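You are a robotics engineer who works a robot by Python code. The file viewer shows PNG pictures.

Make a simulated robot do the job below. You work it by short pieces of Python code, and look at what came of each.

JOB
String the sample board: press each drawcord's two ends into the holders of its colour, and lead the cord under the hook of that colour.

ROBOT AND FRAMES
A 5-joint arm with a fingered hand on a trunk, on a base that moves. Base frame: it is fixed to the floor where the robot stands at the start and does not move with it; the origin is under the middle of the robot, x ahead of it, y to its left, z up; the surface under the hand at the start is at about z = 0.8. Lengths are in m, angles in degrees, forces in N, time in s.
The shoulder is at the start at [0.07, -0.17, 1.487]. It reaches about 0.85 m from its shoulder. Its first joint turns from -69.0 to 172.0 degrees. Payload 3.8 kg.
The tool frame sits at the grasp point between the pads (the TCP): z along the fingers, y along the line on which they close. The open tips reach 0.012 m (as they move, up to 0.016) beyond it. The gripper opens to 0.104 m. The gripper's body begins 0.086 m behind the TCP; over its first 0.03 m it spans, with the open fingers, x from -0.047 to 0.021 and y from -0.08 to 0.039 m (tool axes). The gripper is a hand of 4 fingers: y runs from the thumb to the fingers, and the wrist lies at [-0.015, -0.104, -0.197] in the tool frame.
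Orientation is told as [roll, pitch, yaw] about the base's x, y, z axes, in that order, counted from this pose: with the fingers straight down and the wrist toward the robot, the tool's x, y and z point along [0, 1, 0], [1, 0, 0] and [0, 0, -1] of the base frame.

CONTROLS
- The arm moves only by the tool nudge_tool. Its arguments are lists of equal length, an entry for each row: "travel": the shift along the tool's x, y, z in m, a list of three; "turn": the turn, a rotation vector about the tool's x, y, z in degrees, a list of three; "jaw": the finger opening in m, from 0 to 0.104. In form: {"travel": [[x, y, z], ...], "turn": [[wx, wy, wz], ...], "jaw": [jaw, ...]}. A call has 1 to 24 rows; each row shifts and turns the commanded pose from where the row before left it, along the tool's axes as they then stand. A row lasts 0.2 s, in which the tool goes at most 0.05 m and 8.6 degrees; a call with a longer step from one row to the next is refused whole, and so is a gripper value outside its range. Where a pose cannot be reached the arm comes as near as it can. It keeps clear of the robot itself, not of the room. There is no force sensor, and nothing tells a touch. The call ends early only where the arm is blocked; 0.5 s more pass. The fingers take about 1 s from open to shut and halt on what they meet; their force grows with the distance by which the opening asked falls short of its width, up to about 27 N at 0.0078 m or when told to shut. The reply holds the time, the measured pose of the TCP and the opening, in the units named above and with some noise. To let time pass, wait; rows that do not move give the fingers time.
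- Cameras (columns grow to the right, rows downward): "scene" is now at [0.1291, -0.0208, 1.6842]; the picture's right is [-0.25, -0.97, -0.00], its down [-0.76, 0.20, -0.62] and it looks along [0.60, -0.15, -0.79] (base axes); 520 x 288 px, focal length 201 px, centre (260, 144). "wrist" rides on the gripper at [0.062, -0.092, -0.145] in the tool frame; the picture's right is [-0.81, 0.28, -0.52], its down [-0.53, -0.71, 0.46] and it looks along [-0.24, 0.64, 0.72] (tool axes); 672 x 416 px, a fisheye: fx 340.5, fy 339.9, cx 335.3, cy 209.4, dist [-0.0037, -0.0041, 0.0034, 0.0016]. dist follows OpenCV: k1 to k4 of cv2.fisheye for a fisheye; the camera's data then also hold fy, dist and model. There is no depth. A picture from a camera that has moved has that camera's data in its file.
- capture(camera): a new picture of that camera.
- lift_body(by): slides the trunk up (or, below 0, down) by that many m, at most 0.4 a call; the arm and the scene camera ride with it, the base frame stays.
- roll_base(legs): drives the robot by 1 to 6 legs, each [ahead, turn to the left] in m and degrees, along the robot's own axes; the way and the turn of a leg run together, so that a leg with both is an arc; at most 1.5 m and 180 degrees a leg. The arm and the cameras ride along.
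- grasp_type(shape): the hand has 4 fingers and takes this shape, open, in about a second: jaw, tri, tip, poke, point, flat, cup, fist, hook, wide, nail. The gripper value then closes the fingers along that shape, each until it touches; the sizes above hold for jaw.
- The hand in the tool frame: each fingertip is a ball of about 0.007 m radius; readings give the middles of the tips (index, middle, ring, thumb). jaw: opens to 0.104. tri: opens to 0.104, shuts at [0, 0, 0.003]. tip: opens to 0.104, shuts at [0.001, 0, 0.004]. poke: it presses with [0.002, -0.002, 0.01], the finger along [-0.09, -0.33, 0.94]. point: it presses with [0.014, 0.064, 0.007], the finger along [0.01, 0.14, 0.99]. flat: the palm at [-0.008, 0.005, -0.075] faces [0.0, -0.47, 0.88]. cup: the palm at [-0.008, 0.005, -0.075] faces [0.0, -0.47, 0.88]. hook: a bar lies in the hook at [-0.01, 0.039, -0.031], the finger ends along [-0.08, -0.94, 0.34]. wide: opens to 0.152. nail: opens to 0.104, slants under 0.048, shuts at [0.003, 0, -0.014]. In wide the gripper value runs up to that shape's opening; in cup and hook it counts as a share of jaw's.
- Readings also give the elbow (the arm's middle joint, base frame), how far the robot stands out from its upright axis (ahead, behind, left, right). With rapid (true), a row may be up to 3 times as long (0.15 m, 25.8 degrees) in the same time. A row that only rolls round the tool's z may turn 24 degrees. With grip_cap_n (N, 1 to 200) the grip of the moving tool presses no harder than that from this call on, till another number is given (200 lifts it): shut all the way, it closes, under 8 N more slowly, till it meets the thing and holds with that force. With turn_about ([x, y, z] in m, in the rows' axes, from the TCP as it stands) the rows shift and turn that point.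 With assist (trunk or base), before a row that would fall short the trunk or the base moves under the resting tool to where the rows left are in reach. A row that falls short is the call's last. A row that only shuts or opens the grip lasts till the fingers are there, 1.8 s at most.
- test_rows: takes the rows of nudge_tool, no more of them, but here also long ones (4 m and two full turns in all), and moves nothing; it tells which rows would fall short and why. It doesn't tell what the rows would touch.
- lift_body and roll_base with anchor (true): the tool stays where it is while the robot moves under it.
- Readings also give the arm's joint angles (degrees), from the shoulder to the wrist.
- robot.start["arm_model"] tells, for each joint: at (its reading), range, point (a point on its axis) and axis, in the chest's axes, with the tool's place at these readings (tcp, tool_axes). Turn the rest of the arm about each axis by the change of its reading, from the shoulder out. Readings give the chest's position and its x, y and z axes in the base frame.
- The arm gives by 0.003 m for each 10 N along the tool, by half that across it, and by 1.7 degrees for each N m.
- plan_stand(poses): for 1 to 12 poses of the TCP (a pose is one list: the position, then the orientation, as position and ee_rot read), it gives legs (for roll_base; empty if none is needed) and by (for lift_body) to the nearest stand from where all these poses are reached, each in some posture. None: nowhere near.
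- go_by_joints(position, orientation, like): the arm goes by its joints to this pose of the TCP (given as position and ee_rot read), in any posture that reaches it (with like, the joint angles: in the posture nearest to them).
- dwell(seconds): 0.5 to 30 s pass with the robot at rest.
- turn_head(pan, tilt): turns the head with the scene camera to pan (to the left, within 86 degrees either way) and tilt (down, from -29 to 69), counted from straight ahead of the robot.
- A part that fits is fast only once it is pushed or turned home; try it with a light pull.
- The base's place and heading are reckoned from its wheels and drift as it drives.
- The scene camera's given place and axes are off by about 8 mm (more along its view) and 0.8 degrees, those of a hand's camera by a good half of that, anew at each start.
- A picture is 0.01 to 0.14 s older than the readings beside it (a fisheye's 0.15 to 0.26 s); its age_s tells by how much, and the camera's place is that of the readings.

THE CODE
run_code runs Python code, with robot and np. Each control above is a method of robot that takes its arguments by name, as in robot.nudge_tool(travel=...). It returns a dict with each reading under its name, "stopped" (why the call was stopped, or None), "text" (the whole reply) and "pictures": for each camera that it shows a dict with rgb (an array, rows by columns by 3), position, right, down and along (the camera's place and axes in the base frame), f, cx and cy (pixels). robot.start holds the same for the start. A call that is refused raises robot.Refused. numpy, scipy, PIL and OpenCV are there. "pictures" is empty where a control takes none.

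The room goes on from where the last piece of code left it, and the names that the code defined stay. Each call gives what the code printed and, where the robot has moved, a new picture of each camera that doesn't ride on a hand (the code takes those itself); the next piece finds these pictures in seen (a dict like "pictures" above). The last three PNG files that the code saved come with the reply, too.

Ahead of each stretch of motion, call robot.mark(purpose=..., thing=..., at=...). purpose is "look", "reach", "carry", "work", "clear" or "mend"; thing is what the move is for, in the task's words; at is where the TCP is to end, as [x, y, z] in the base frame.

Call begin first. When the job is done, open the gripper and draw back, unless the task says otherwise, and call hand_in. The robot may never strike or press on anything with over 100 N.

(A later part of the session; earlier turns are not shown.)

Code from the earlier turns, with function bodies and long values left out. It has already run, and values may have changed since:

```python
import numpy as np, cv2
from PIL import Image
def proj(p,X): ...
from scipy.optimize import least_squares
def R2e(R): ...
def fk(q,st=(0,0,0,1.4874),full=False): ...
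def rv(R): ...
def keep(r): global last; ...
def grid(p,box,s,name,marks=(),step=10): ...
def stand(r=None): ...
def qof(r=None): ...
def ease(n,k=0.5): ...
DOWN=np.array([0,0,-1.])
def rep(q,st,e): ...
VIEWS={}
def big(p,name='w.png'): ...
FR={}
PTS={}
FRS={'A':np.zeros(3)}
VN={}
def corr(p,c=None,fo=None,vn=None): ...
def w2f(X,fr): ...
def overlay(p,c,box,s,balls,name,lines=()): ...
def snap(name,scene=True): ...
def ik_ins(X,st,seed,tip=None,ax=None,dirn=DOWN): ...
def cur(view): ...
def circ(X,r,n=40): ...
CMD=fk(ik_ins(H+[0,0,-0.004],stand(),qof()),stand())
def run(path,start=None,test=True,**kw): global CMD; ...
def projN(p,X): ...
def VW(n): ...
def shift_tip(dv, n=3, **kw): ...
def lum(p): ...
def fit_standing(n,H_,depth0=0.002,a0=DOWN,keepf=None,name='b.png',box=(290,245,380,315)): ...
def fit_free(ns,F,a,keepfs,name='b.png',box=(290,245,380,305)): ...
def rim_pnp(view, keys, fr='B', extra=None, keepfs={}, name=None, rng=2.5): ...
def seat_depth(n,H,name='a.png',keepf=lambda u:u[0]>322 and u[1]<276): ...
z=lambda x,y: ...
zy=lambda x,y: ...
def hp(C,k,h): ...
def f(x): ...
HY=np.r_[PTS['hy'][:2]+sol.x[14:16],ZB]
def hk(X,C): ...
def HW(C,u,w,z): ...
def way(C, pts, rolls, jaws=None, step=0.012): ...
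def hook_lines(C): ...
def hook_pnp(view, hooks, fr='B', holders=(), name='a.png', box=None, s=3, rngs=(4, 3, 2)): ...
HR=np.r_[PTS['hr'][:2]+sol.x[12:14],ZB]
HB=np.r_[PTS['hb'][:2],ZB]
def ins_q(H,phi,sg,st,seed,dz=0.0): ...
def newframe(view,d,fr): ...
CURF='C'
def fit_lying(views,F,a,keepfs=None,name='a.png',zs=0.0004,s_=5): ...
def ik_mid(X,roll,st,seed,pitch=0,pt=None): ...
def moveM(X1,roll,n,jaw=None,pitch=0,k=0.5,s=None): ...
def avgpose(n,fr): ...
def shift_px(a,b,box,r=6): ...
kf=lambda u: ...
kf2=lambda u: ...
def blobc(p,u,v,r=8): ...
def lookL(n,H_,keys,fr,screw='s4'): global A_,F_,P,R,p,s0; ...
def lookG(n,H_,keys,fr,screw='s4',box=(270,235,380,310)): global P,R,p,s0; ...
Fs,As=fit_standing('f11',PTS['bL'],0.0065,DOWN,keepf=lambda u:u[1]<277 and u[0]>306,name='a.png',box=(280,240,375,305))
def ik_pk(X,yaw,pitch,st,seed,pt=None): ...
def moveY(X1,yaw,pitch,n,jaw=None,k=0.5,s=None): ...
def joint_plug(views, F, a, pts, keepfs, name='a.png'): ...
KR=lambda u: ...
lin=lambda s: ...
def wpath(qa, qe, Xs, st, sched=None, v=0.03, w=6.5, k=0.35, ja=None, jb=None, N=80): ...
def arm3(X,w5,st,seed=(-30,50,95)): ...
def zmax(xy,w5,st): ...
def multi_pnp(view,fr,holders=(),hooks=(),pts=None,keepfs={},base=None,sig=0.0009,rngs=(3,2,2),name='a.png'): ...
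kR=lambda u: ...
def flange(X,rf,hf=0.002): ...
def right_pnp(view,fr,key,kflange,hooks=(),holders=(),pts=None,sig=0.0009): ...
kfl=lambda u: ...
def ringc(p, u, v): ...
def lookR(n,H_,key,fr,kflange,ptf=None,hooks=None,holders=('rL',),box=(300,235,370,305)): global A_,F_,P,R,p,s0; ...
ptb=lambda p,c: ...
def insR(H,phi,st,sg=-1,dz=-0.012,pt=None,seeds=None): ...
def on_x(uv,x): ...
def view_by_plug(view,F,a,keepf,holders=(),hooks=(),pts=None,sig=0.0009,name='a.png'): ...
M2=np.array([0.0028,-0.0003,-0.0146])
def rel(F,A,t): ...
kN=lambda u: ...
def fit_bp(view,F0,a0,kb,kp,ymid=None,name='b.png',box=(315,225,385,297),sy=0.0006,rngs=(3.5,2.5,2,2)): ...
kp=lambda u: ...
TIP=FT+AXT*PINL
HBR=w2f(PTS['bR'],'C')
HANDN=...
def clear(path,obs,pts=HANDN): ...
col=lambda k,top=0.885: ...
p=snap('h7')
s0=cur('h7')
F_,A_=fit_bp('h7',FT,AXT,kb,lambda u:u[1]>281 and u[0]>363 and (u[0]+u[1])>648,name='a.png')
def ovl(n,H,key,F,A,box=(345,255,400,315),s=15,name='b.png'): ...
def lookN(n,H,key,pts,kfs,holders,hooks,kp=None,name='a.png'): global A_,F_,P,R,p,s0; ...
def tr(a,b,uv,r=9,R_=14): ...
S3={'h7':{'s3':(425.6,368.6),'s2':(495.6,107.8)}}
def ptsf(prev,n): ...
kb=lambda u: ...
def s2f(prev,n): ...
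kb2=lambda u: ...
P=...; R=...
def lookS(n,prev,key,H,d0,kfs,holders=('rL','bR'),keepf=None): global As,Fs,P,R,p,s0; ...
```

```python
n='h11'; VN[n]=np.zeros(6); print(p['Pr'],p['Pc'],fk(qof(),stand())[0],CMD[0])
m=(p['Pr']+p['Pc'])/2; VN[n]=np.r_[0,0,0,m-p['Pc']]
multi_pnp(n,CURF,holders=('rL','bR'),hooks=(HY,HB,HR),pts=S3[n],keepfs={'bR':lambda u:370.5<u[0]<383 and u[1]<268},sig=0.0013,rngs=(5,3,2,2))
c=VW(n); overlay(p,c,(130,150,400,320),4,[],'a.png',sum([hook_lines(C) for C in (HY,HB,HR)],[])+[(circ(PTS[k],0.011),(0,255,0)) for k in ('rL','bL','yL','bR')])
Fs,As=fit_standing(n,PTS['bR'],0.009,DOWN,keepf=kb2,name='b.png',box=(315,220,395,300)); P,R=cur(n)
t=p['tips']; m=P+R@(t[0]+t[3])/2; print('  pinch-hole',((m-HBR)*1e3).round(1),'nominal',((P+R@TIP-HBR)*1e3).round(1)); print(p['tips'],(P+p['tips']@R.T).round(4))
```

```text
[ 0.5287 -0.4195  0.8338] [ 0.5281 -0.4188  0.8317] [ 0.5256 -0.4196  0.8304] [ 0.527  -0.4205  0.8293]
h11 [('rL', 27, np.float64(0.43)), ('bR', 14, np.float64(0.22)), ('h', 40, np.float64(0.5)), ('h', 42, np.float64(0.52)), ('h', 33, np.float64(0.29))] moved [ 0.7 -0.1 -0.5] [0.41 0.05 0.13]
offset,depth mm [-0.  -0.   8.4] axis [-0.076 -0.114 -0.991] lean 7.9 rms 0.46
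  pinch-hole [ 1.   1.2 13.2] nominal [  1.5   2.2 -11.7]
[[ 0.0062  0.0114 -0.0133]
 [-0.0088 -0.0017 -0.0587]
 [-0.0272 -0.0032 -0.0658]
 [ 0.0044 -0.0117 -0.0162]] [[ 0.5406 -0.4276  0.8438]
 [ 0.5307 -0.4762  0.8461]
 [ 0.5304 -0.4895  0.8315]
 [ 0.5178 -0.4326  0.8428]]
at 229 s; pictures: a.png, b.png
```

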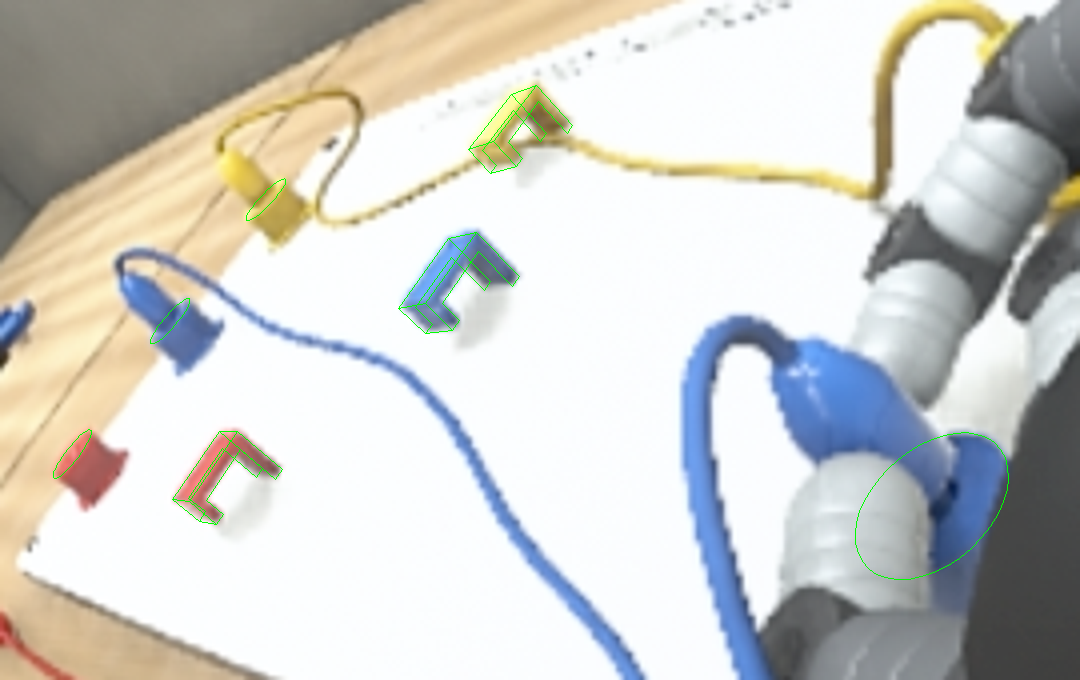

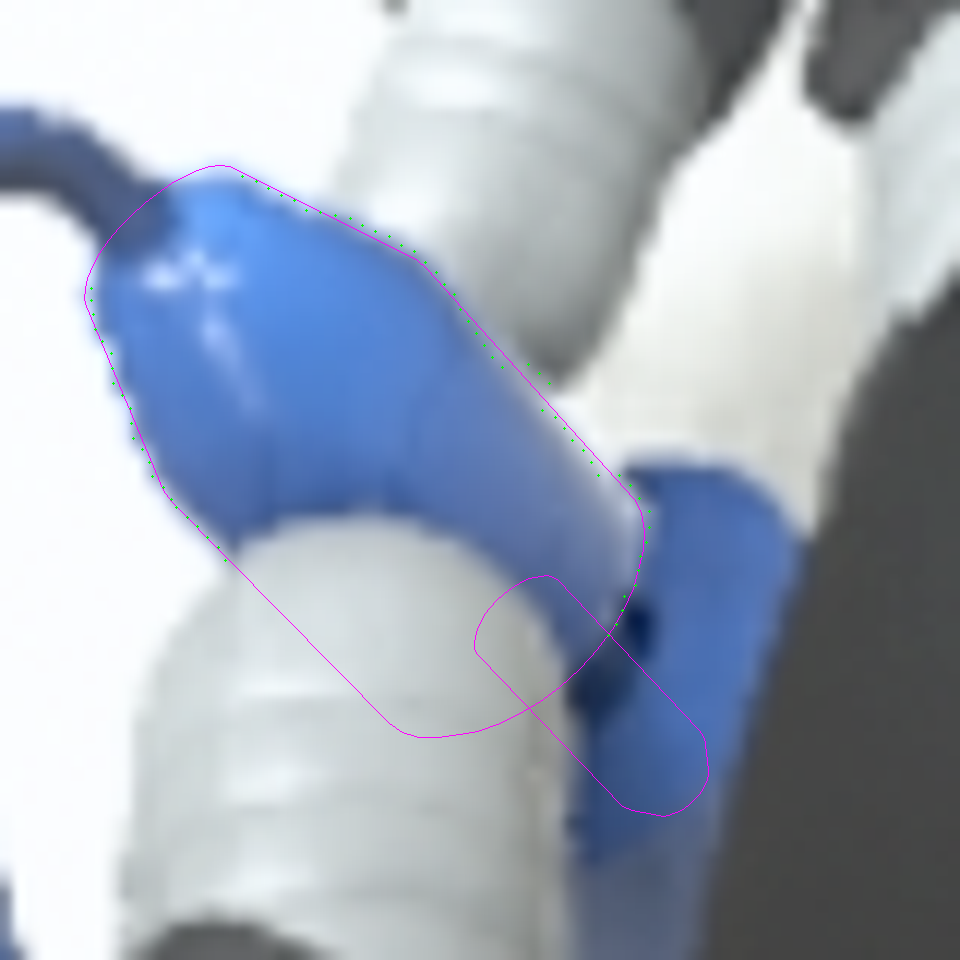

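```python
r=shift_tip(np.array([[-0.0005,-0.001,0],[-0.001,-0.002,-0.0003],[-0.0012,-0.0024,-0.001]]))
def lookS(n,prev,key,H,d0,kfs,holders=('rL','bR'),keepf=None,pts=None):
    global p,s0,P,R,Fs,As
    p=snap(n); FR[n]=CURF; VN[n]=np.r_[0,0,0,(p['Pr']-p['Pc'])/2]; d=s2f(prev,n)(p,None) if prev else pts
    multi_pnp(n,CURF,holders=holders,hooks=(HY,HB,HR),pts=d,keepfs=kfs,sig=0.0013,rngs=(5,3,2,2)); s0=cur(n); P,R=s0
    Fs,As=fit_standing(n,PTS[key],d0,DOWN,keepf=keepf or kb2,name='b.png',box=(315,220,395,300))
    t=p['tips']; m=P+R@(t[0]+t[3])/2; print('  pinch-hole',((m-H)*1e3).round(1),'cmd tip',((CMD[0]+CMD[1]@TIP-H)*1e3).round(1),'nominal',((P+R@TIP-H)*1e3).round(1),(t[[0,3]]*1e3).round(1).tolist(),last['chest axes'][2])
lookS('h12','h11','bR',HBR,0.010,{'bR':lambda u:370.5<u[0]<383 and u[1]<268})
```

```text
t 229.6 P [0.5295, -0.4198, 0.8316] e [67.8, -1.6, 3.9] w 0.0092 q [-28.5, 31.6, 41.8, 62.0, 104.0] base [0.0903, -0.3044, 47.0] h 1.4088 stopped None
h12 reading - camera-derived TCP (mm) [-0.6714 -0.2472 -0.2517] deg [-0.0277 -0.0962  0.0135]
h12 [('rL', 27, np.float64(0.38)), ('bR', 15, np.float64(0.29)), ('h', 40, np.float64(0.36)), ('h', 40, np.float64(0.42)), ('h', 41, np.float64(0.8))] moved [-1.1  0.6  0.4] [0.12 0.01 0.12]
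offset,depth mm [ 0.1 -0.3  8. ] axis [-0.023 -0.065 -0.998] lean 3.9 rms 0.47
  pinch-hole [ 0.7  0.9 12.7] cmd tip [ -2.   -2.4 -16.4] nominal [  1.4   1.6 -12.1] [[6.2, 11.4, -13.3], [4.4, -11.7, -16.2]] [-0.0032, 0.0011, 1.0]
at 230 s; pictures: scene, b.png
```

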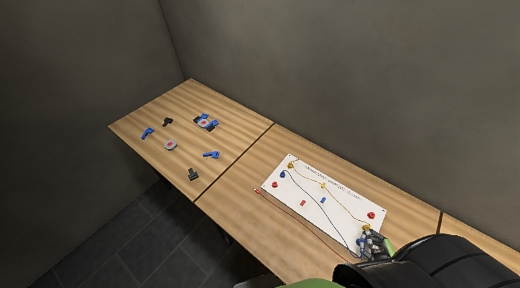

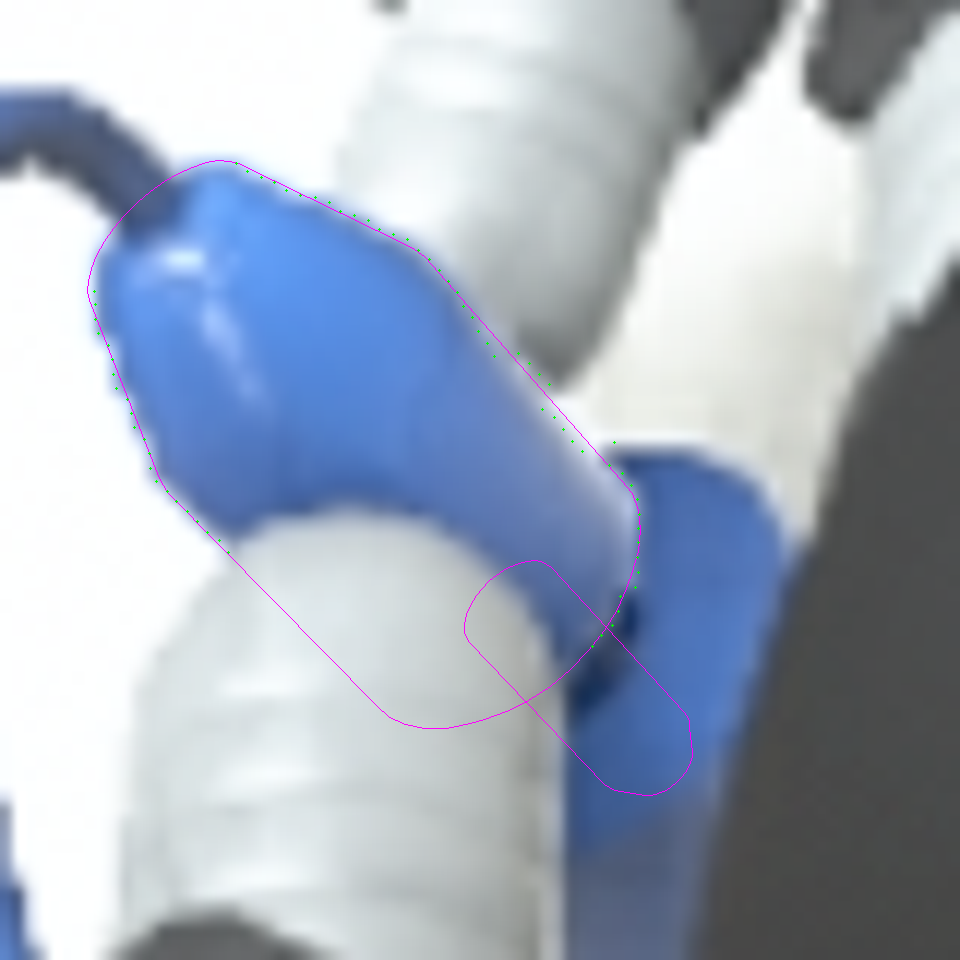

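```python
st=stand(); st=(0.0885,-0.3049,46.953,1.4092); q=qof()
for ro in (62,58,54,50):
    for dz in (0.016,0.005):
        qq=ik_mid(HBR+[0,0,dz],ro,st,q,pt=M2); P_,R_=fk(qq,st); X=P_+HANDN@R_.T; print(ro,dz,rep(qq,st,0),X[:,2].min().round(4),X[np.argmin(X[:,2])].round(3))
print(stand(),CMD[0]+CMD[1]@M2-HBR)
```

```text
62 0.016 q[-35  35  55  51 103] e[62  0  7] elbow[ 0.31 -0.6   1.17] wrist z 0.92  0.8267 [ 0.56  -0.478  0.827]
62 0.005 q[-33  33  52  52 102] e[62  0  5] elbow[ 0.31 -0.59  1.16] wrist z 0.91  0.8157 [ 0.558 -0.479  0.816]
58 0.016 q[-38  37  60  46 101] e[58  0  9] elbow[ 0.31 -0.61  1.18] wrist z 0.93  0.8303 [ 0.561 -0.479  0.83 ]
58 0.005 q[-36  35  57  46 100] e[58  0  7] elbow[ 0.31 -0.6   1.17] wrist z 0.92  0.8193 [ 0.559 -0.48   0.819]
54 0.016 q[-40  38  64  41  99] e[54  0 10] elbow[ 0.31 -0.62  1.19] wrist z 0.94  0.8339 [ 0.562 -0.479  0.834]
54 0.005 q[-38  36  61  41  98] e[54  0  8] elbow[ 0.31 -0.61  1.18] wrist z 0.93  0.8229 [ 0.561 -0.48   0.823]
50 0.016 q[-42  40  68  36  97] e[50  0 12] elbow[ 0.31 -0.63  1.19] wrist z 0.95  0.8376 [ 0.564 -0.478  0.838]
50 0.005 q[-40  38  66  36  96] e[50  0 10] elbow[ 0.31 -0.62  1.18] wrist z 0.94  0.8266 [ 0.562 -0.48   0.827]
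(0.0845, -0.302, np.float64(46.969349245904674), 1.4088) [-0.002  -0.0042  0.0061]
at 230 s; pictures: none, as the robot has not moved
```

```python
st0=(0.0885,-0.3049,46.953,1.4092)
def pivot(X1,roll,n,jaws,st=None,pt=None,s=None,lead=1.0):
    st=st or stand(); pt=M2 if pt is None else pt; P_,R_=s or CMD; X0=P_+R_@pt; e0=R2e(R_); q=qof(); out=[]
    for i,s_ in enumerate(ease(n,0.5)):
        q=ik_mid(X0+(X1-X0)*min(1,s_*lead),e0[0]+(roll-e0[0])*max(0,(s_-0.15*(lead>1))/(1-0.15*(lead>1))),st,q,e0[1]*(1-s_),pt=pt); out.append((*fk(q,st),jaws[min(i,len(jaws)-1)]))
    print(rep(q,st,0)); return out
path=pivot(HBR+[-0.0008,-0.0014,0.0148],52,5,[0.0,0.02],st=st0,lead=3.5)
for P_,R_,j in path: print(((P_+R_@M2-HBR)*1e3).round(1),R2e(R_).round(1),j)
r=run(path,start=CMD,test=False); JAW=0.02
kb3=lambda u:not(u[0]<336 and u[1]<246) and u[1]<276
lookS('h13',None,'bR',HBR,0.008,{'bR':lambda u:374<u[0]<383 and u[1]<272},keepf=kb3); big(p,'w.png')
```

```text
q[-41  39  66  39  98] e[52  0 11] elbow[ 0.31 -0.62  1.19] wrist z 0.94 
[-1.4 -2.7 10.7] [68.9  0.3  3.8] 0.0
[-0.8 -1.4 14.8] [64.4  0.2  6.1] 0.02
[-0.8 -1.4 14.8] [59.5  0.1  7.9] 0.02
[-0.8 -1.4 14.8] [55.   0.   9.5] 0.02
[-0.8 -1.4 14.8] [52.  -0.  10.7] 0.02
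t 230.9 P [0.5273, -0.4213, 0.8324] e [52.1, -0.3, 10.8] w 0.0217 q [-40.7, 38.6, 65.4, 38.7, 97.4] base [0.0902, -0.3044, 47.0] h 1.4089 stopped None
h13 reading - camera-derived TCP (mm) [ 0.3422  0.0861 -0.4524] deg [ 0.0816 -0.0156 -0.1063]
h13 [('rL', 11, np.float64(0.56)), ('bR', 12, np.float64(0.6)), ('h', 24, np.float64(0.89)), ('h', 22, np.float64(0.98)), ('h', 21, np.float64(0.54))] moved [ 0.7  0.8 -5.5] [ 0.82  0.13 -0.36]
offset,depth mm [ 0.9 -0.1 11.7] axis [-0.004 -0.06  -0.998] lean 3.5 rms 0.49
  pinch-hole [1.6 3.2 9.5] cmd tip [ 0.3 -6.1 -7.2] nominal [  2.6  -2.  -12.9] [[3.7, 17.5, -13.7], [3.3, -17.5, -14.6]] [0.0003, -0.0004, 1.0]
at 231 s; pictures: scene, b.png, w.png
```

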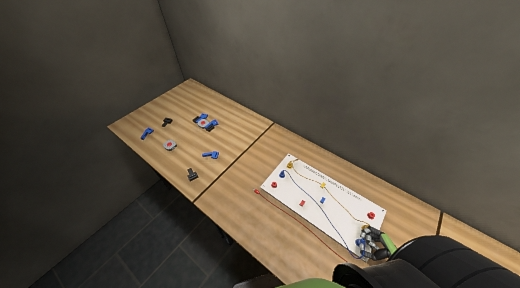

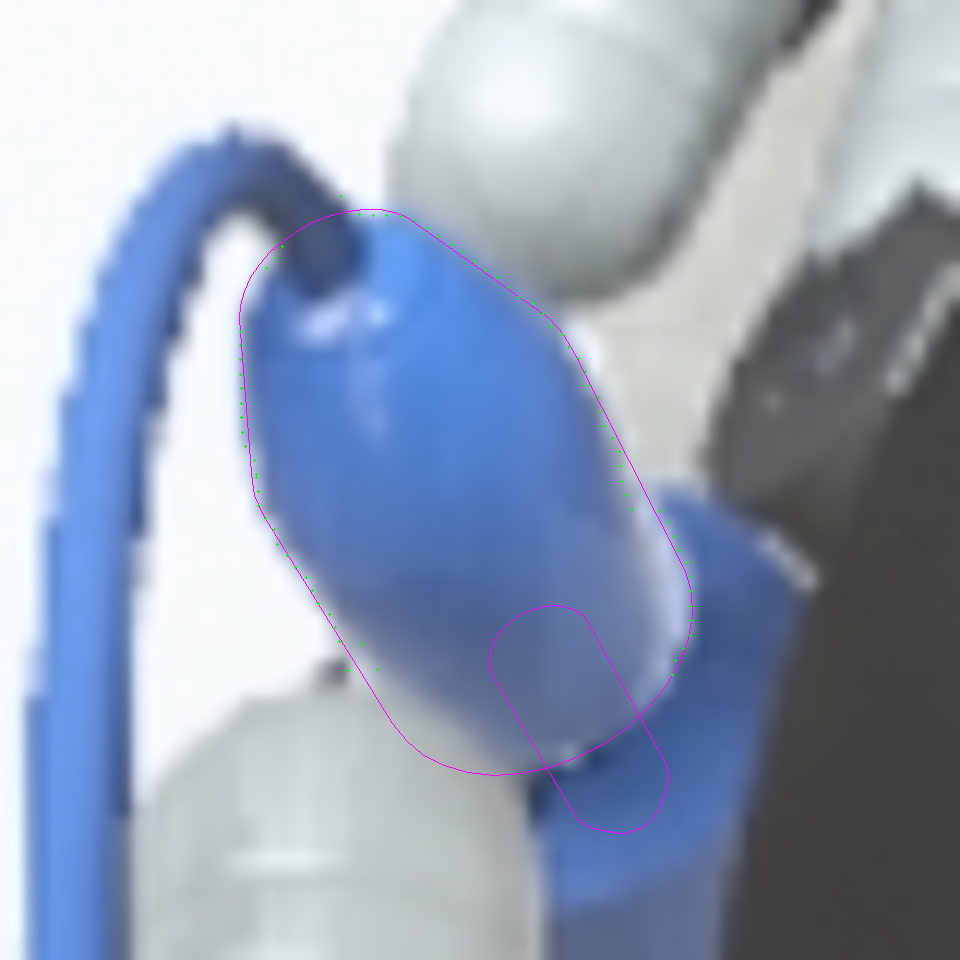

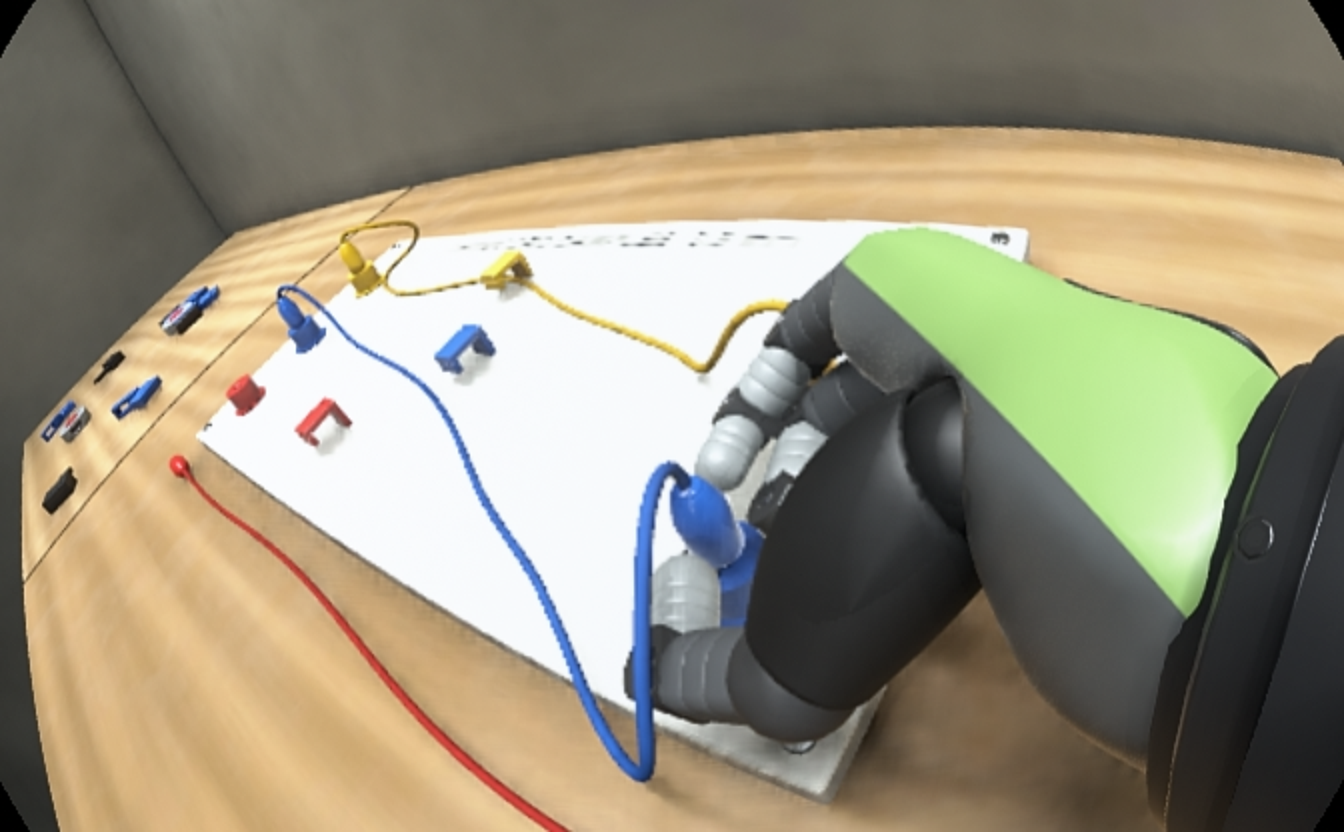

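```python
n='h13'; avgpose(n,'C'); c=VW(n)
ims=[]
for k in ('s2','s3','s4','rL'):
    u,v=proj(c,PTS[k]); print(k,u,v); u,v=int(u),int(v); grid(p,(u-18,v-18,u+18,v+18),9,'t.png',[proj(c,PTS[k])],5); ims.append(np.array(Image.open('t.png')))
Image.fromarray(np.hstack(ims)).save('a.png')
overlay(p,c,(100,90,400,330),4,[],'b.png',sum([hook_lines(C) for C in (HY,HB,HR)],[])+[(circ(PTS[k],0.011),(0,255,0)) for k in ('rL','bL','yL','bR')])
import os; os.remove('t.png')
```

```text
s2 498.8686659539582 122.10888169424476
s3 393.38113658530864 369.04887995069964
s4 100.76629610522753 207.24251051238699
rL 116.53781082074474 186.86506482130264
at 231 s; pictures: a.png, b.png
```

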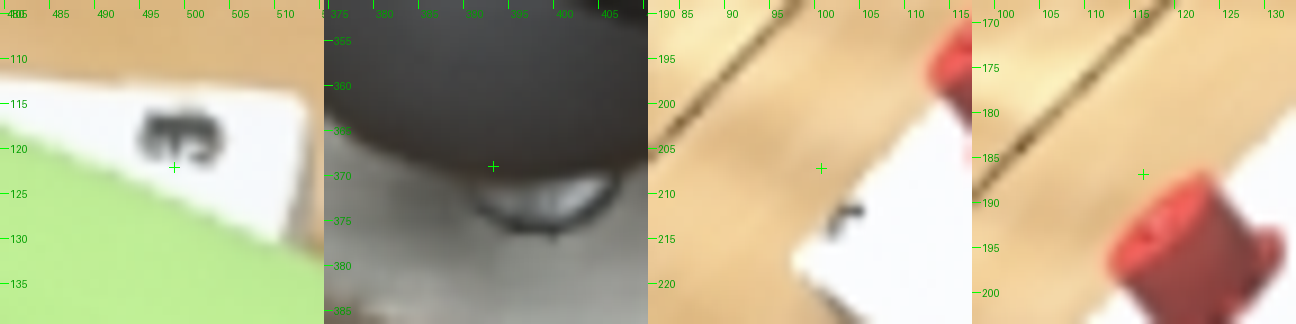

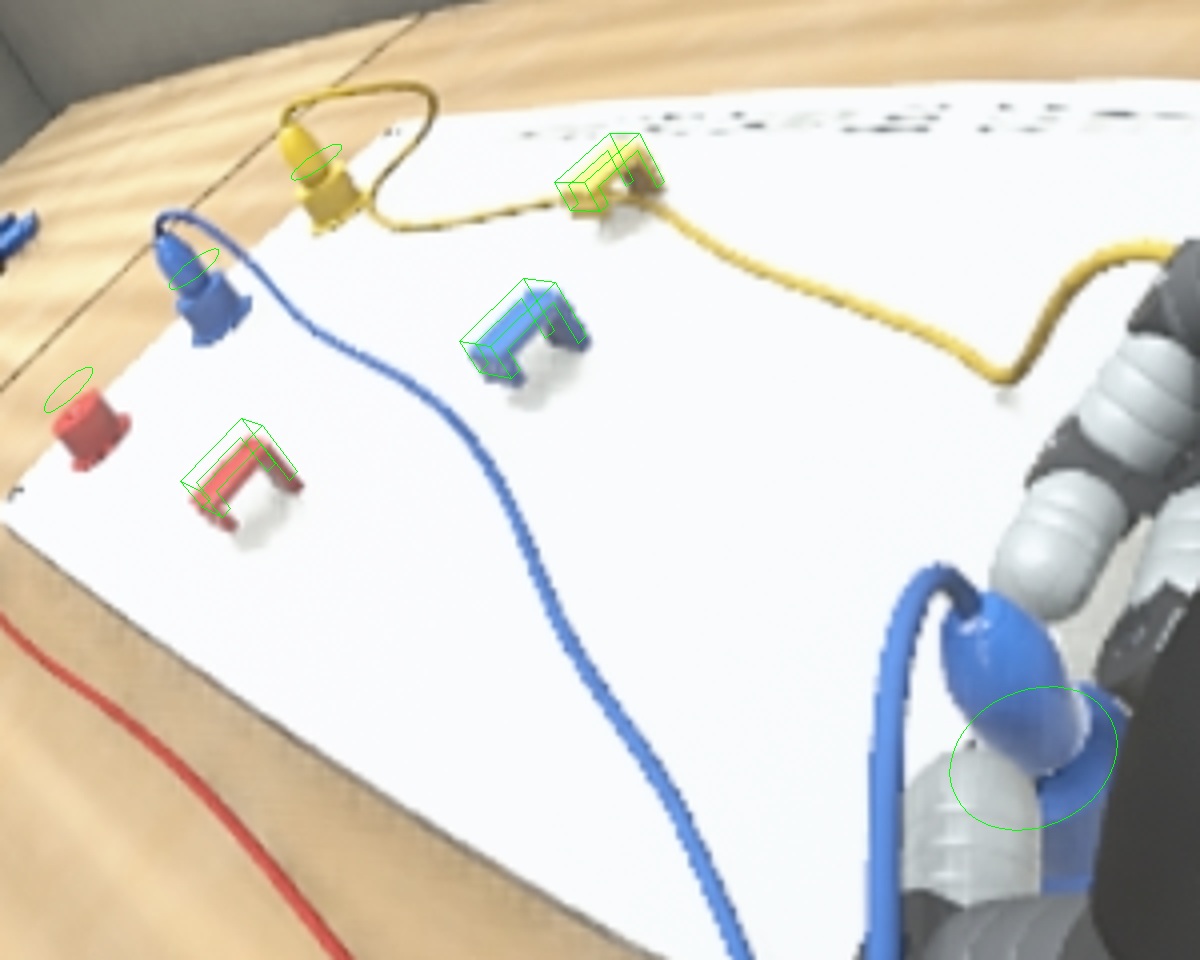

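```python
for box in ((258,150,300,195),(298,178,330,208),(362,204,390,222),(135,110,225,165)):
    print(box,shift_px('h6s','h13s',box,4),shift_px('h6s','h10s',box,4))
p2=snap('h14'); avgpose('h14','C')
for box in ((100,110,200,220),(210,120,270,190),(490,110,520,128),(330,235,380,290),(20,140,110,250)): print(box,shift_px('h13','h14',box,8))
print(np.degrees(rv(VIEWS['h14']['R']@VIEWS['h13']['R'].T)))
```

```text
(258, 150, 300, 195) (array([0., 0.]), 0.997) (array([0., 0.]), 0.998)
(298, 178, 330, 208) (array([0., 0.]), 0.991) (array([0., 0.]), 0.995)
(362, 204, 390, 222) (array([0., 0.]), 0.999) (array([0., 0.]), 0.999)
(135, 110, 225, 165) (array([0., 0.]), 0.998) (array([0., 0.]), 0.999)
h14 reading - camera-derived TCP (mm) [ 0.3422  0.0861 -0.4524] deg [ 0.0816 -0.0156 -0.1063]
(100, 110, 200, 220) (array([0., 0.]), 0.999)
(210, 120, 270, 190) (array([0., 0.]), 1.0)
(490, 110, 520, 128) (array([0., 0.]), 0.999)
(330, 235, 380, 290) (array([0., 0.]), 1.0)
(20, 140, 110, 250) (array([0., 0.]), 1.0)
[0. 0. 0.]
at 231 s; pictures: none, as the robot has not moved
```

```python
def pnp2(view,d,fr,sr=0.012,stt=0.002,sig=0.5):
    p=VIEWS[view]; X=np.array([PTS[k] if isinstance(k,str) else np.array(k) for k in d]); U=np.array(list(d.values())); base=VN[view].copy()
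    f=lambda x:np.r_[((projN(corr(p,None,FRS[fr],x),X)-U)/sig).ravel(),(x-base)[:3]/sr,(x-base)[3:]/stt]
    sol=least_squares(f,base,x_scale=1e-3,loss='soft_l1',f_scale=1.5); VN[view]=sol.x; FR[view]=fr
    print(view,'rms px',(np.std(sol.fun[:-6])*sig).round(2),'shift mm',((sol.x-base)[3:]*1e3).round(1),'deg',np.degrees(sol.x[:3]).round(2))
n='h13'; p=VIEWS[n]; avgpose(n,'C'); d={'s2':(499.6,118.7),'s4':(103.8,213.2),'rL':(118.2,192.7),'s3':(399.5,368.0)}
pnp2(n,d,'C'); S3[n]={'s2':d['s2'],'s4':d['s4'],'rL':d['rL']}
multi_pnp(n,'C',holders=('rL',),hooks=(HY,HB,HR),pts=d,sig=0.0013)
c=VW(n); overlay(p,c,(100,90,400,330),4,[],'a.png',sum([hook_lines(C) for C in (HY,HB,HR)],[])+[(circ(PTS[k],0.011),(0,255,0)) for k in ('rL','bL','yL','bR')])
Fs,As=fit_standing(n,PTS['bR'],0.008,DOWN,keepf=kb3,name='b.png',box=(315,220,395,300)); P,R=cur(n)
t=p['tips']; m=P+R@(t[0]+t[3])/2; print('  pinch-hole',((m-HBR)*1e3).round(1),R2e(R).round(1))
```

```text
h13 rms px 0.25 shift mm [-0.3 -0.  -0.7] deg [ 1.16  0.52 -0.58]
h13 [('rL', 29, np.float64(0.36)), ('h', 43, np.float64(0.25)), ('h', 50, np.float64(0.69)), ('h', 46, np.float64(0.8))] moved [ 0.1  0.1 -0.1] [-0.02  0.01 -0.01]
offset,depth mm [ 0.  -0.3  8. ] axis [-0.018 -0.067 -0.998] lean 4.0 rms 0.48
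  pinch-hole [ 0.1  2.4 14.6] [53.2  0.  10.3]
at 231 s; pictures: a.png, b.png
```

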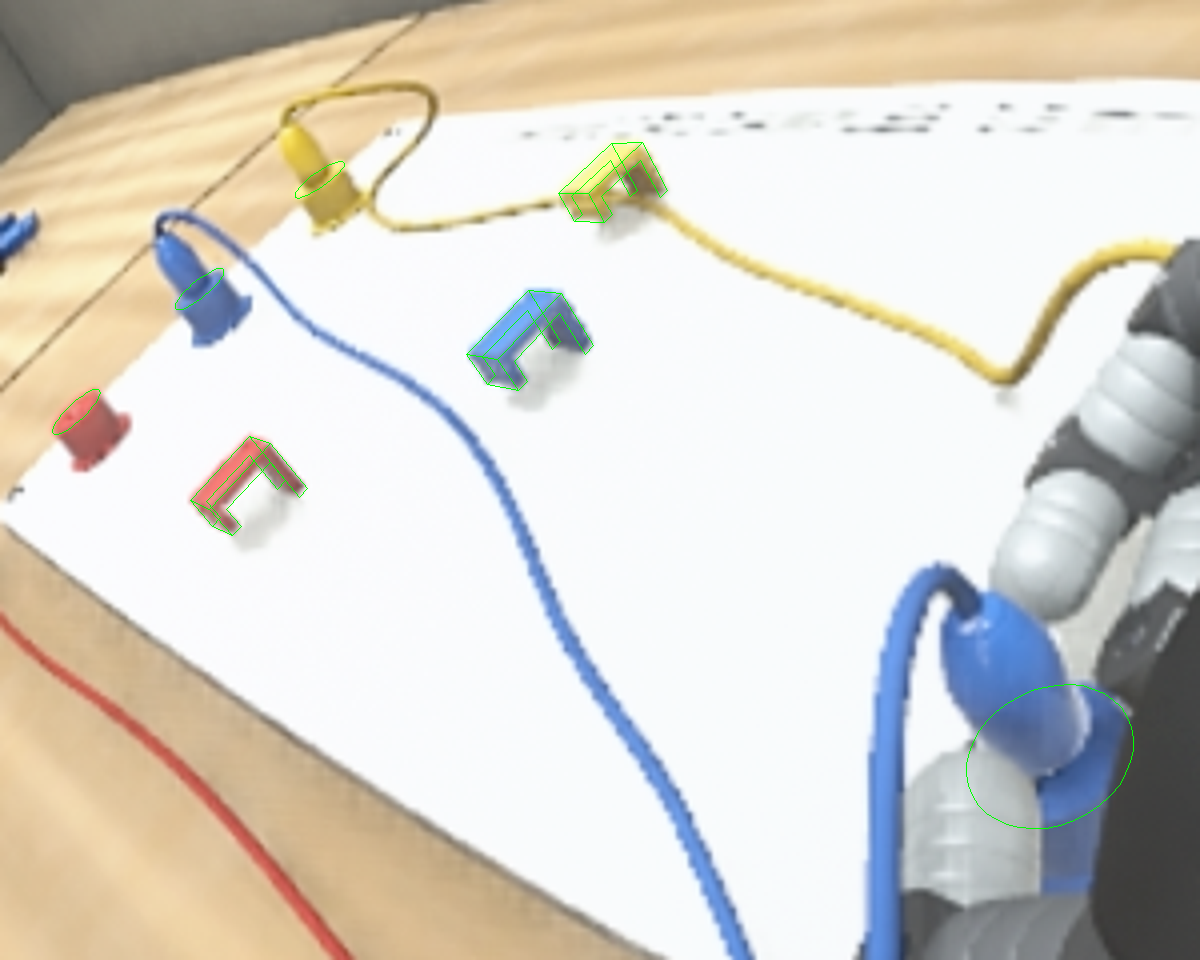

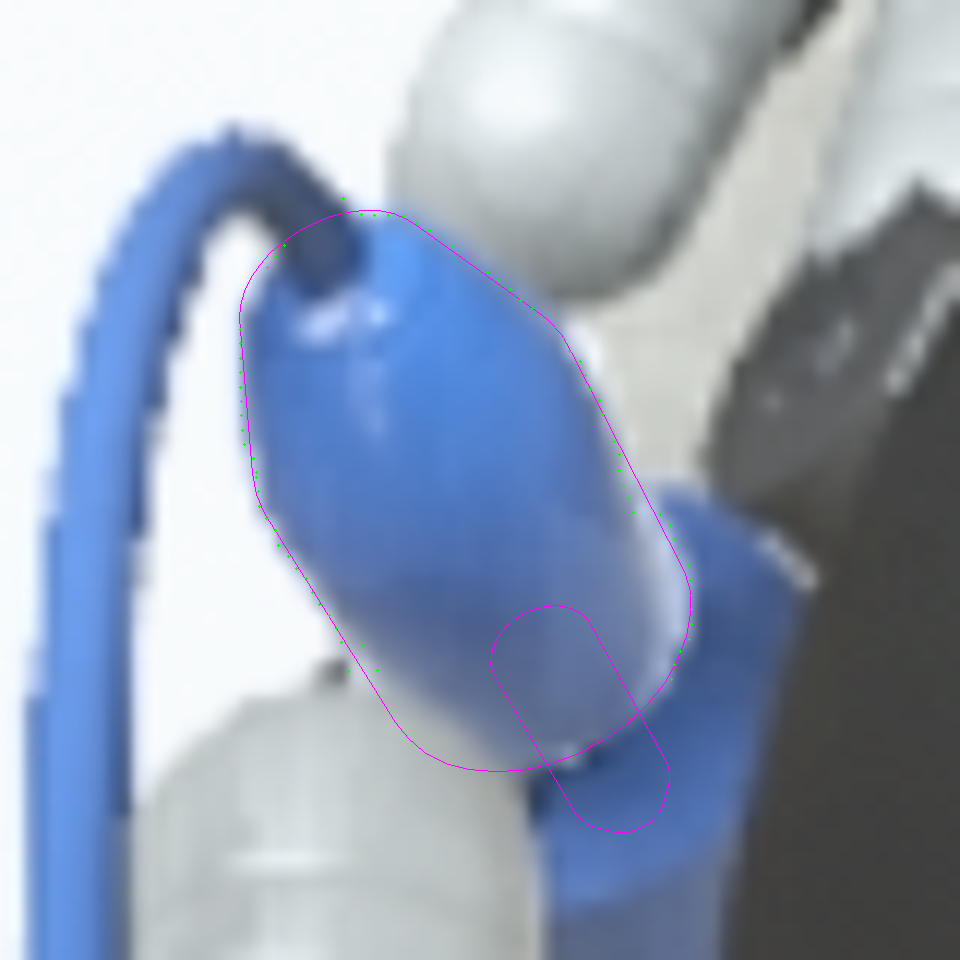

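```python
TIP=M2.copy(); AXT=CMD[1].T@DOWN; Xc=CMD[0]+CMD[1]@M2
st=stand(); q=qof(); path=[]
for d,j in (([0,-0.0016,0],0.016),([0,-0.0024,0],0.012),([0,-0.0024,0],0.0)):
    q=ik_ins(Xc+d,st,q); path.append((*fk(q,st),j))
r=run(path,start=CMD,test=False,grip_cap_n=16); JAW=0.0
def lookT(n,prev,key,H,d0,keepf,holders=('rL',),kfs={},box=(315,220,395,300)):
    global p,s0,P,R,Fs,As
    p=snap(n); avgpose(n,CURF); VN[n][:3]=VN[prev][:3]; S3[n]={k:tr(prev,n,uv,r=7) for k,uv in S3[prev].items()}; pnp2(n,S3[n],CURF,stt=0.0015)
    multi_pnp(n,CURF,holders=holders,hooks=(HY,HB,HR),pts=S3[n],keepfs=kfs,sig=0.0013); s0=cur(n); P,R=s0
    Fs,As=fit_standing(n,PTS[key],d0,DOWN,keepf=keepf,name='b.png',box=box)
    t=p['tips']; m=P+R@(t[0]+t[3])/2; print('  pinch-hole',((m-H)*1e3).round(1),'cmd',((CMD[0]+CMD[1]@M2-H)*1e3).round(1),(t[[0,3]]*1e3).round(1).tolist(),last['chest axes'][2],R2e(R).round(1))
kb4=lambda u:not(u[0]<344 and u[1]<246) and u[1]<276 and not (u[1]>262 and u[0]<363)
lookT('h15','h13','bR',HBR,0.008,kb4,('rL','bR'),{'bR':lambda u:376<u[0]<383 and u[1]<272})
```

```text
t 232.5 P [0.5274, -0.4237, 0.8335] e [52.2, -0.3, 10.9] w 0.0117 q [-40.7, 38.7, 64.8, 39.5, 97.5] base [0.0902, -0.3044, 46.9] h 1.4076 stopped None
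h15 reading - camera-derived TCP (mm) [-0.3217  0.206  -0.7663] deg [ 0.0217  0.1211 -0.0794]
h15 rms px 0.31 shift mm [0.4 0.3 0. ] deg [0.06 0.13 0.13]
h15 [('rL', 29, np.float64(0.35)), ('h', 43, np.float64(0.26)), ('h', 48, np.float64(0.37)), ('h', 41, np.float64(0.68))] moved [ 0.1  0.2 -0.1] [-0.04  0.   -0.  ]
offset,depth mm [ 0.2 -0.3  9.7] axis [-0.056 -0.11  -0.992] lean 7.1 rms 0.39
  pinch-hole [ 1.1 -2.1 15.1] cmd [-0.8 -3.8 14.8] [[3.0, 13.0, -14.5], [3.0, -12.0, -16.3]] [-0.0002, -0.0003, 1.0] [52.2 -0.3 11.1]
at 232 s; pictures: scene, b.png
```

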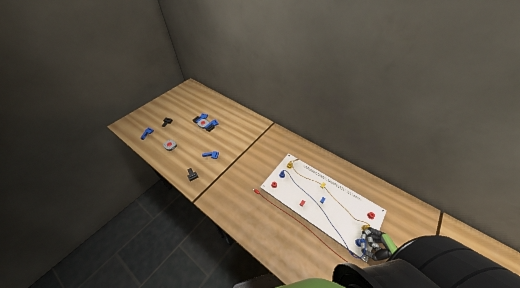

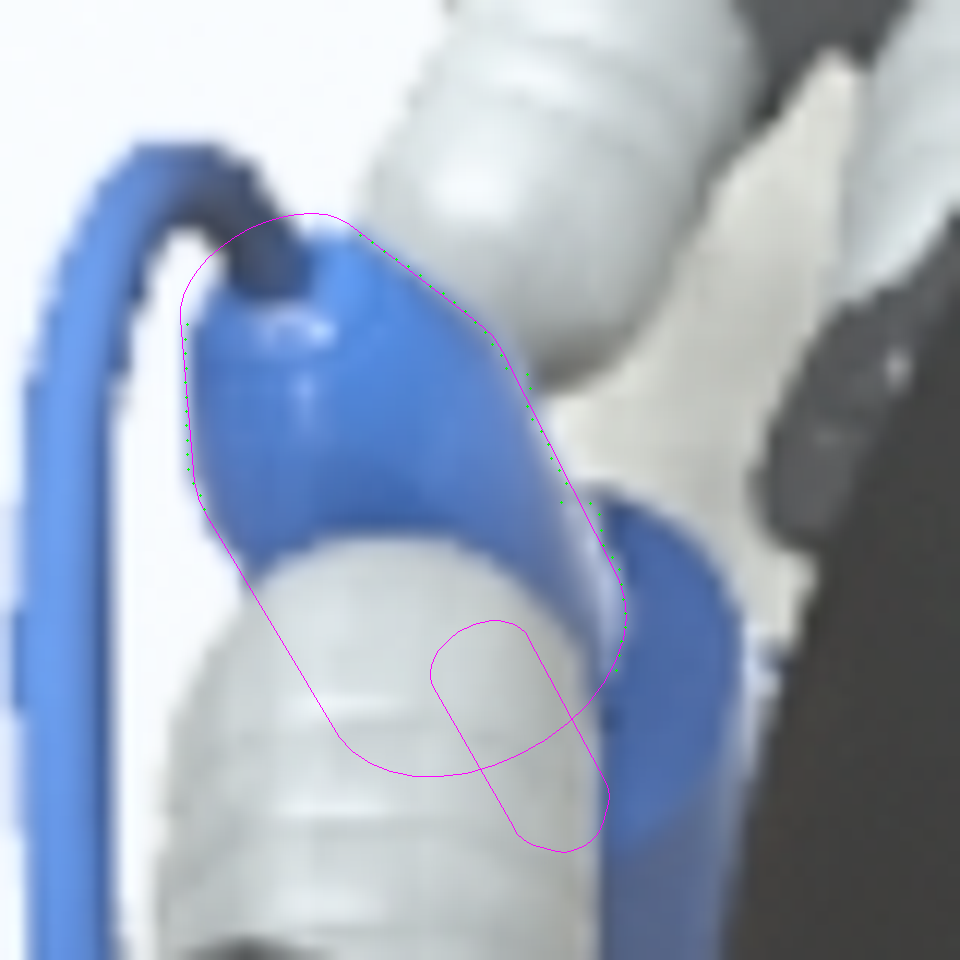

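```python
r=shift_tip(np.array([[-0.0002,0,-0.002],[-0.0005,-0.0002,-0.0045],[-0.0007,-0.0004,-0.0065],[-0.0007,-0.0004,-0.0065]]))
kb4=lambda u:not(336<u[0]<343 and u[1]<244) and not (u[0]<336 and u[1]<242) and u[1]<276 and not (u[1]>262 and u[0]<363)
lookT('h16','h15','bR',HBR,0.0115,kb4,('rL','bR'),{'bR':lambda u:366<u[0]<378 and u[1]<272})
```

```text
t 233.4 P [0.5276, -0.4236, 0.83] e [52.1, -0.5, 10.2] w 0.0117 q [-40.0, 38.1, 63.8, 39.5, 97.3] base [0.0903, -0.3044, 47.0] h 1.4085 stopped None
h16 reading - camera-derived TCP (mm) [-0.7511 -0.129   0.7373] deg [-0.0292 -0.0113 -0.0158]
h16 rms px 0.3 shift mm [0.5 0.5 0.1] deg [ 0.16 -0.14  0.26]
h16 [('rL', 29, np.float64(0.35)), ('bR', 14, np.float64(0.14)), ('h', 44, np.float64(0.47)), ('h', 47, np.float64(0.48)), ('h', 38, np.float64(0.54))] moved [ 0.1  0.4 -0.1] [-0.04  0.01 -0.02]
offset,depth mm [ 0.2 -0.  10.4] axis [ 0.062  0.018 -0.998] lean 3.7 rms 0.39
  pinch-hole [ 0.5 -1.8 10.9] cmd [-1.5 -4.2  8.3] [[3.2, 12.1, -14.7], [2.4, -13.1, -15.9]] [-0.0009, -0.0003, 1.0] [52.2 -0.6 10.5]
at 233 s; pictures: scene, b.png
```

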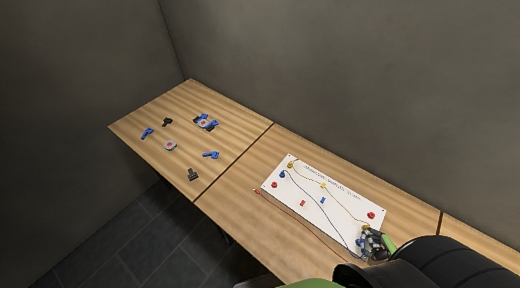

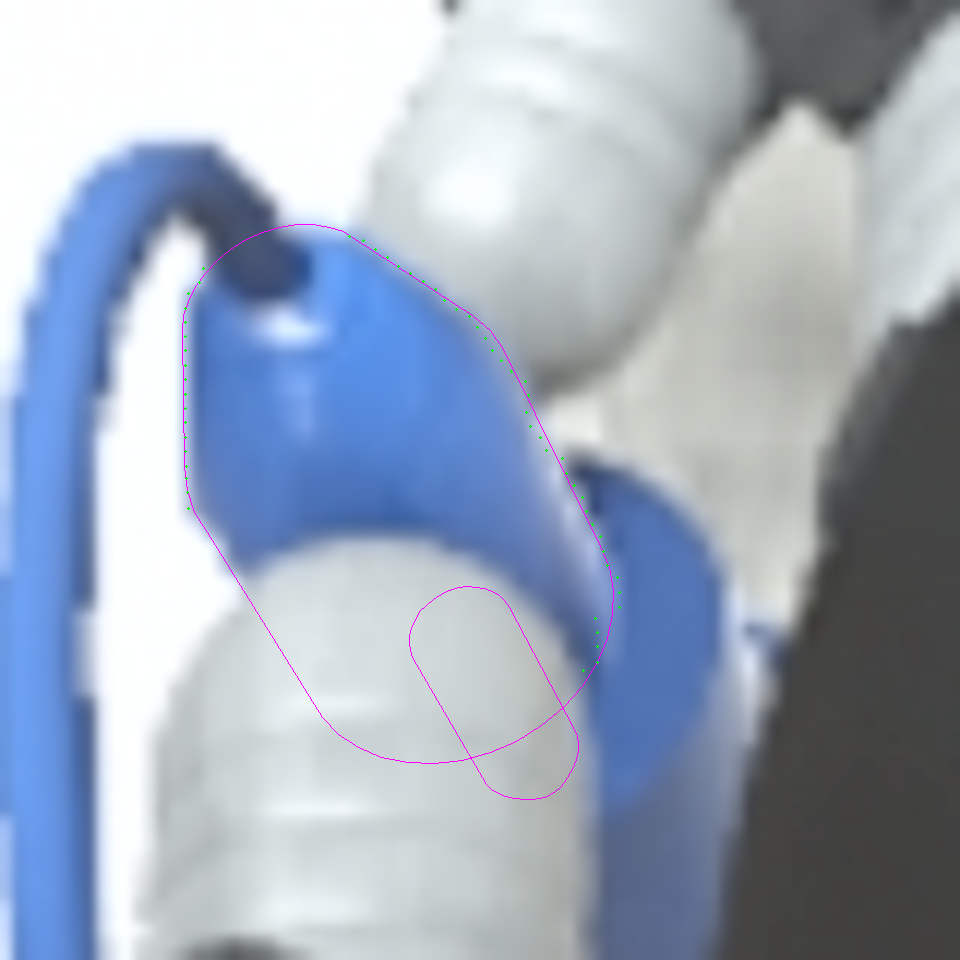

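```python
seat_depth('h16',PTS['bR'],name='a.png',keepf=kb4)
r=shift_tip(np.array([[-0.0002,0,-0.0015],[-0.0005,-0.0002,-0.0035],[-0.0005,-0.0002,-0.0035]]))
lookT('h17','h16','bR',HBR,0.012,kb4,('rL','bR'),{'bR':lambda u:366<u[0]<378 and u[1]<272})
seat_depth('h17',PTS['bR'],name='a.png',keepf=kb4); print(shift_px('h16','h17',(364,255,378,288)),shift_px('h16','h17',(330,238,358,262)))
```

```text
h16 gap mm 1.01 axis [ 0.03  -0.003 -1.   ] rms 0.47
t 234.2 P [0.5274, -0.4233, 0.8264] e [52.0, -0.2, 9.4] w 0.0125 q [-39.5, 37.6, 63.2, 39.3, 97.3] base [0.0902, -0.3044, 47.0] h 1.4085 stopped None
h17 reading - camera-derived TCP (mm) [-0.4038  0.112  -0.3746] deg [-0.085   0.0945 -0.0804]
h17 rms px 0.41 shift mm [0.4 0.1 0.1] deg [ 0.13 -0.27  0.23]
h17 [('rL', 29, np.float64(0.4)), ('bR', 16, np.float64(0.19)), ('h', 43, np.float64(0.62)), ('h', 47, np.float64(0.39)), ('h', 36, np.float64(0.5))] moved [0.5 0.7 0. ] [-0.06  0.05 -0.02]
offset,depth mm [ 0.2 -0.3 11.9] axis [ 0.025 -0.012 -1.   ] lean 1.6 rms 0.47
  pinch-hole [ 0.9 -1.8  9.2] cmd [-2.  -4.4  4.8] [[3.2, 12.1, -14.7], [4.7, -12.6, -17.2]] [-0.0012, -0.0001, 1.0] [52.1 -0.5  9.7]
h17 gap mm -0.09 axis [ 0.009 -0.015 -1.   ] rms 0.48
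(array([-1.375, -2.75 ]), 0.964) (array([-1.375, -3.125]), 0.959)
at 234 s; pictures: scene, b.png, a.png
```

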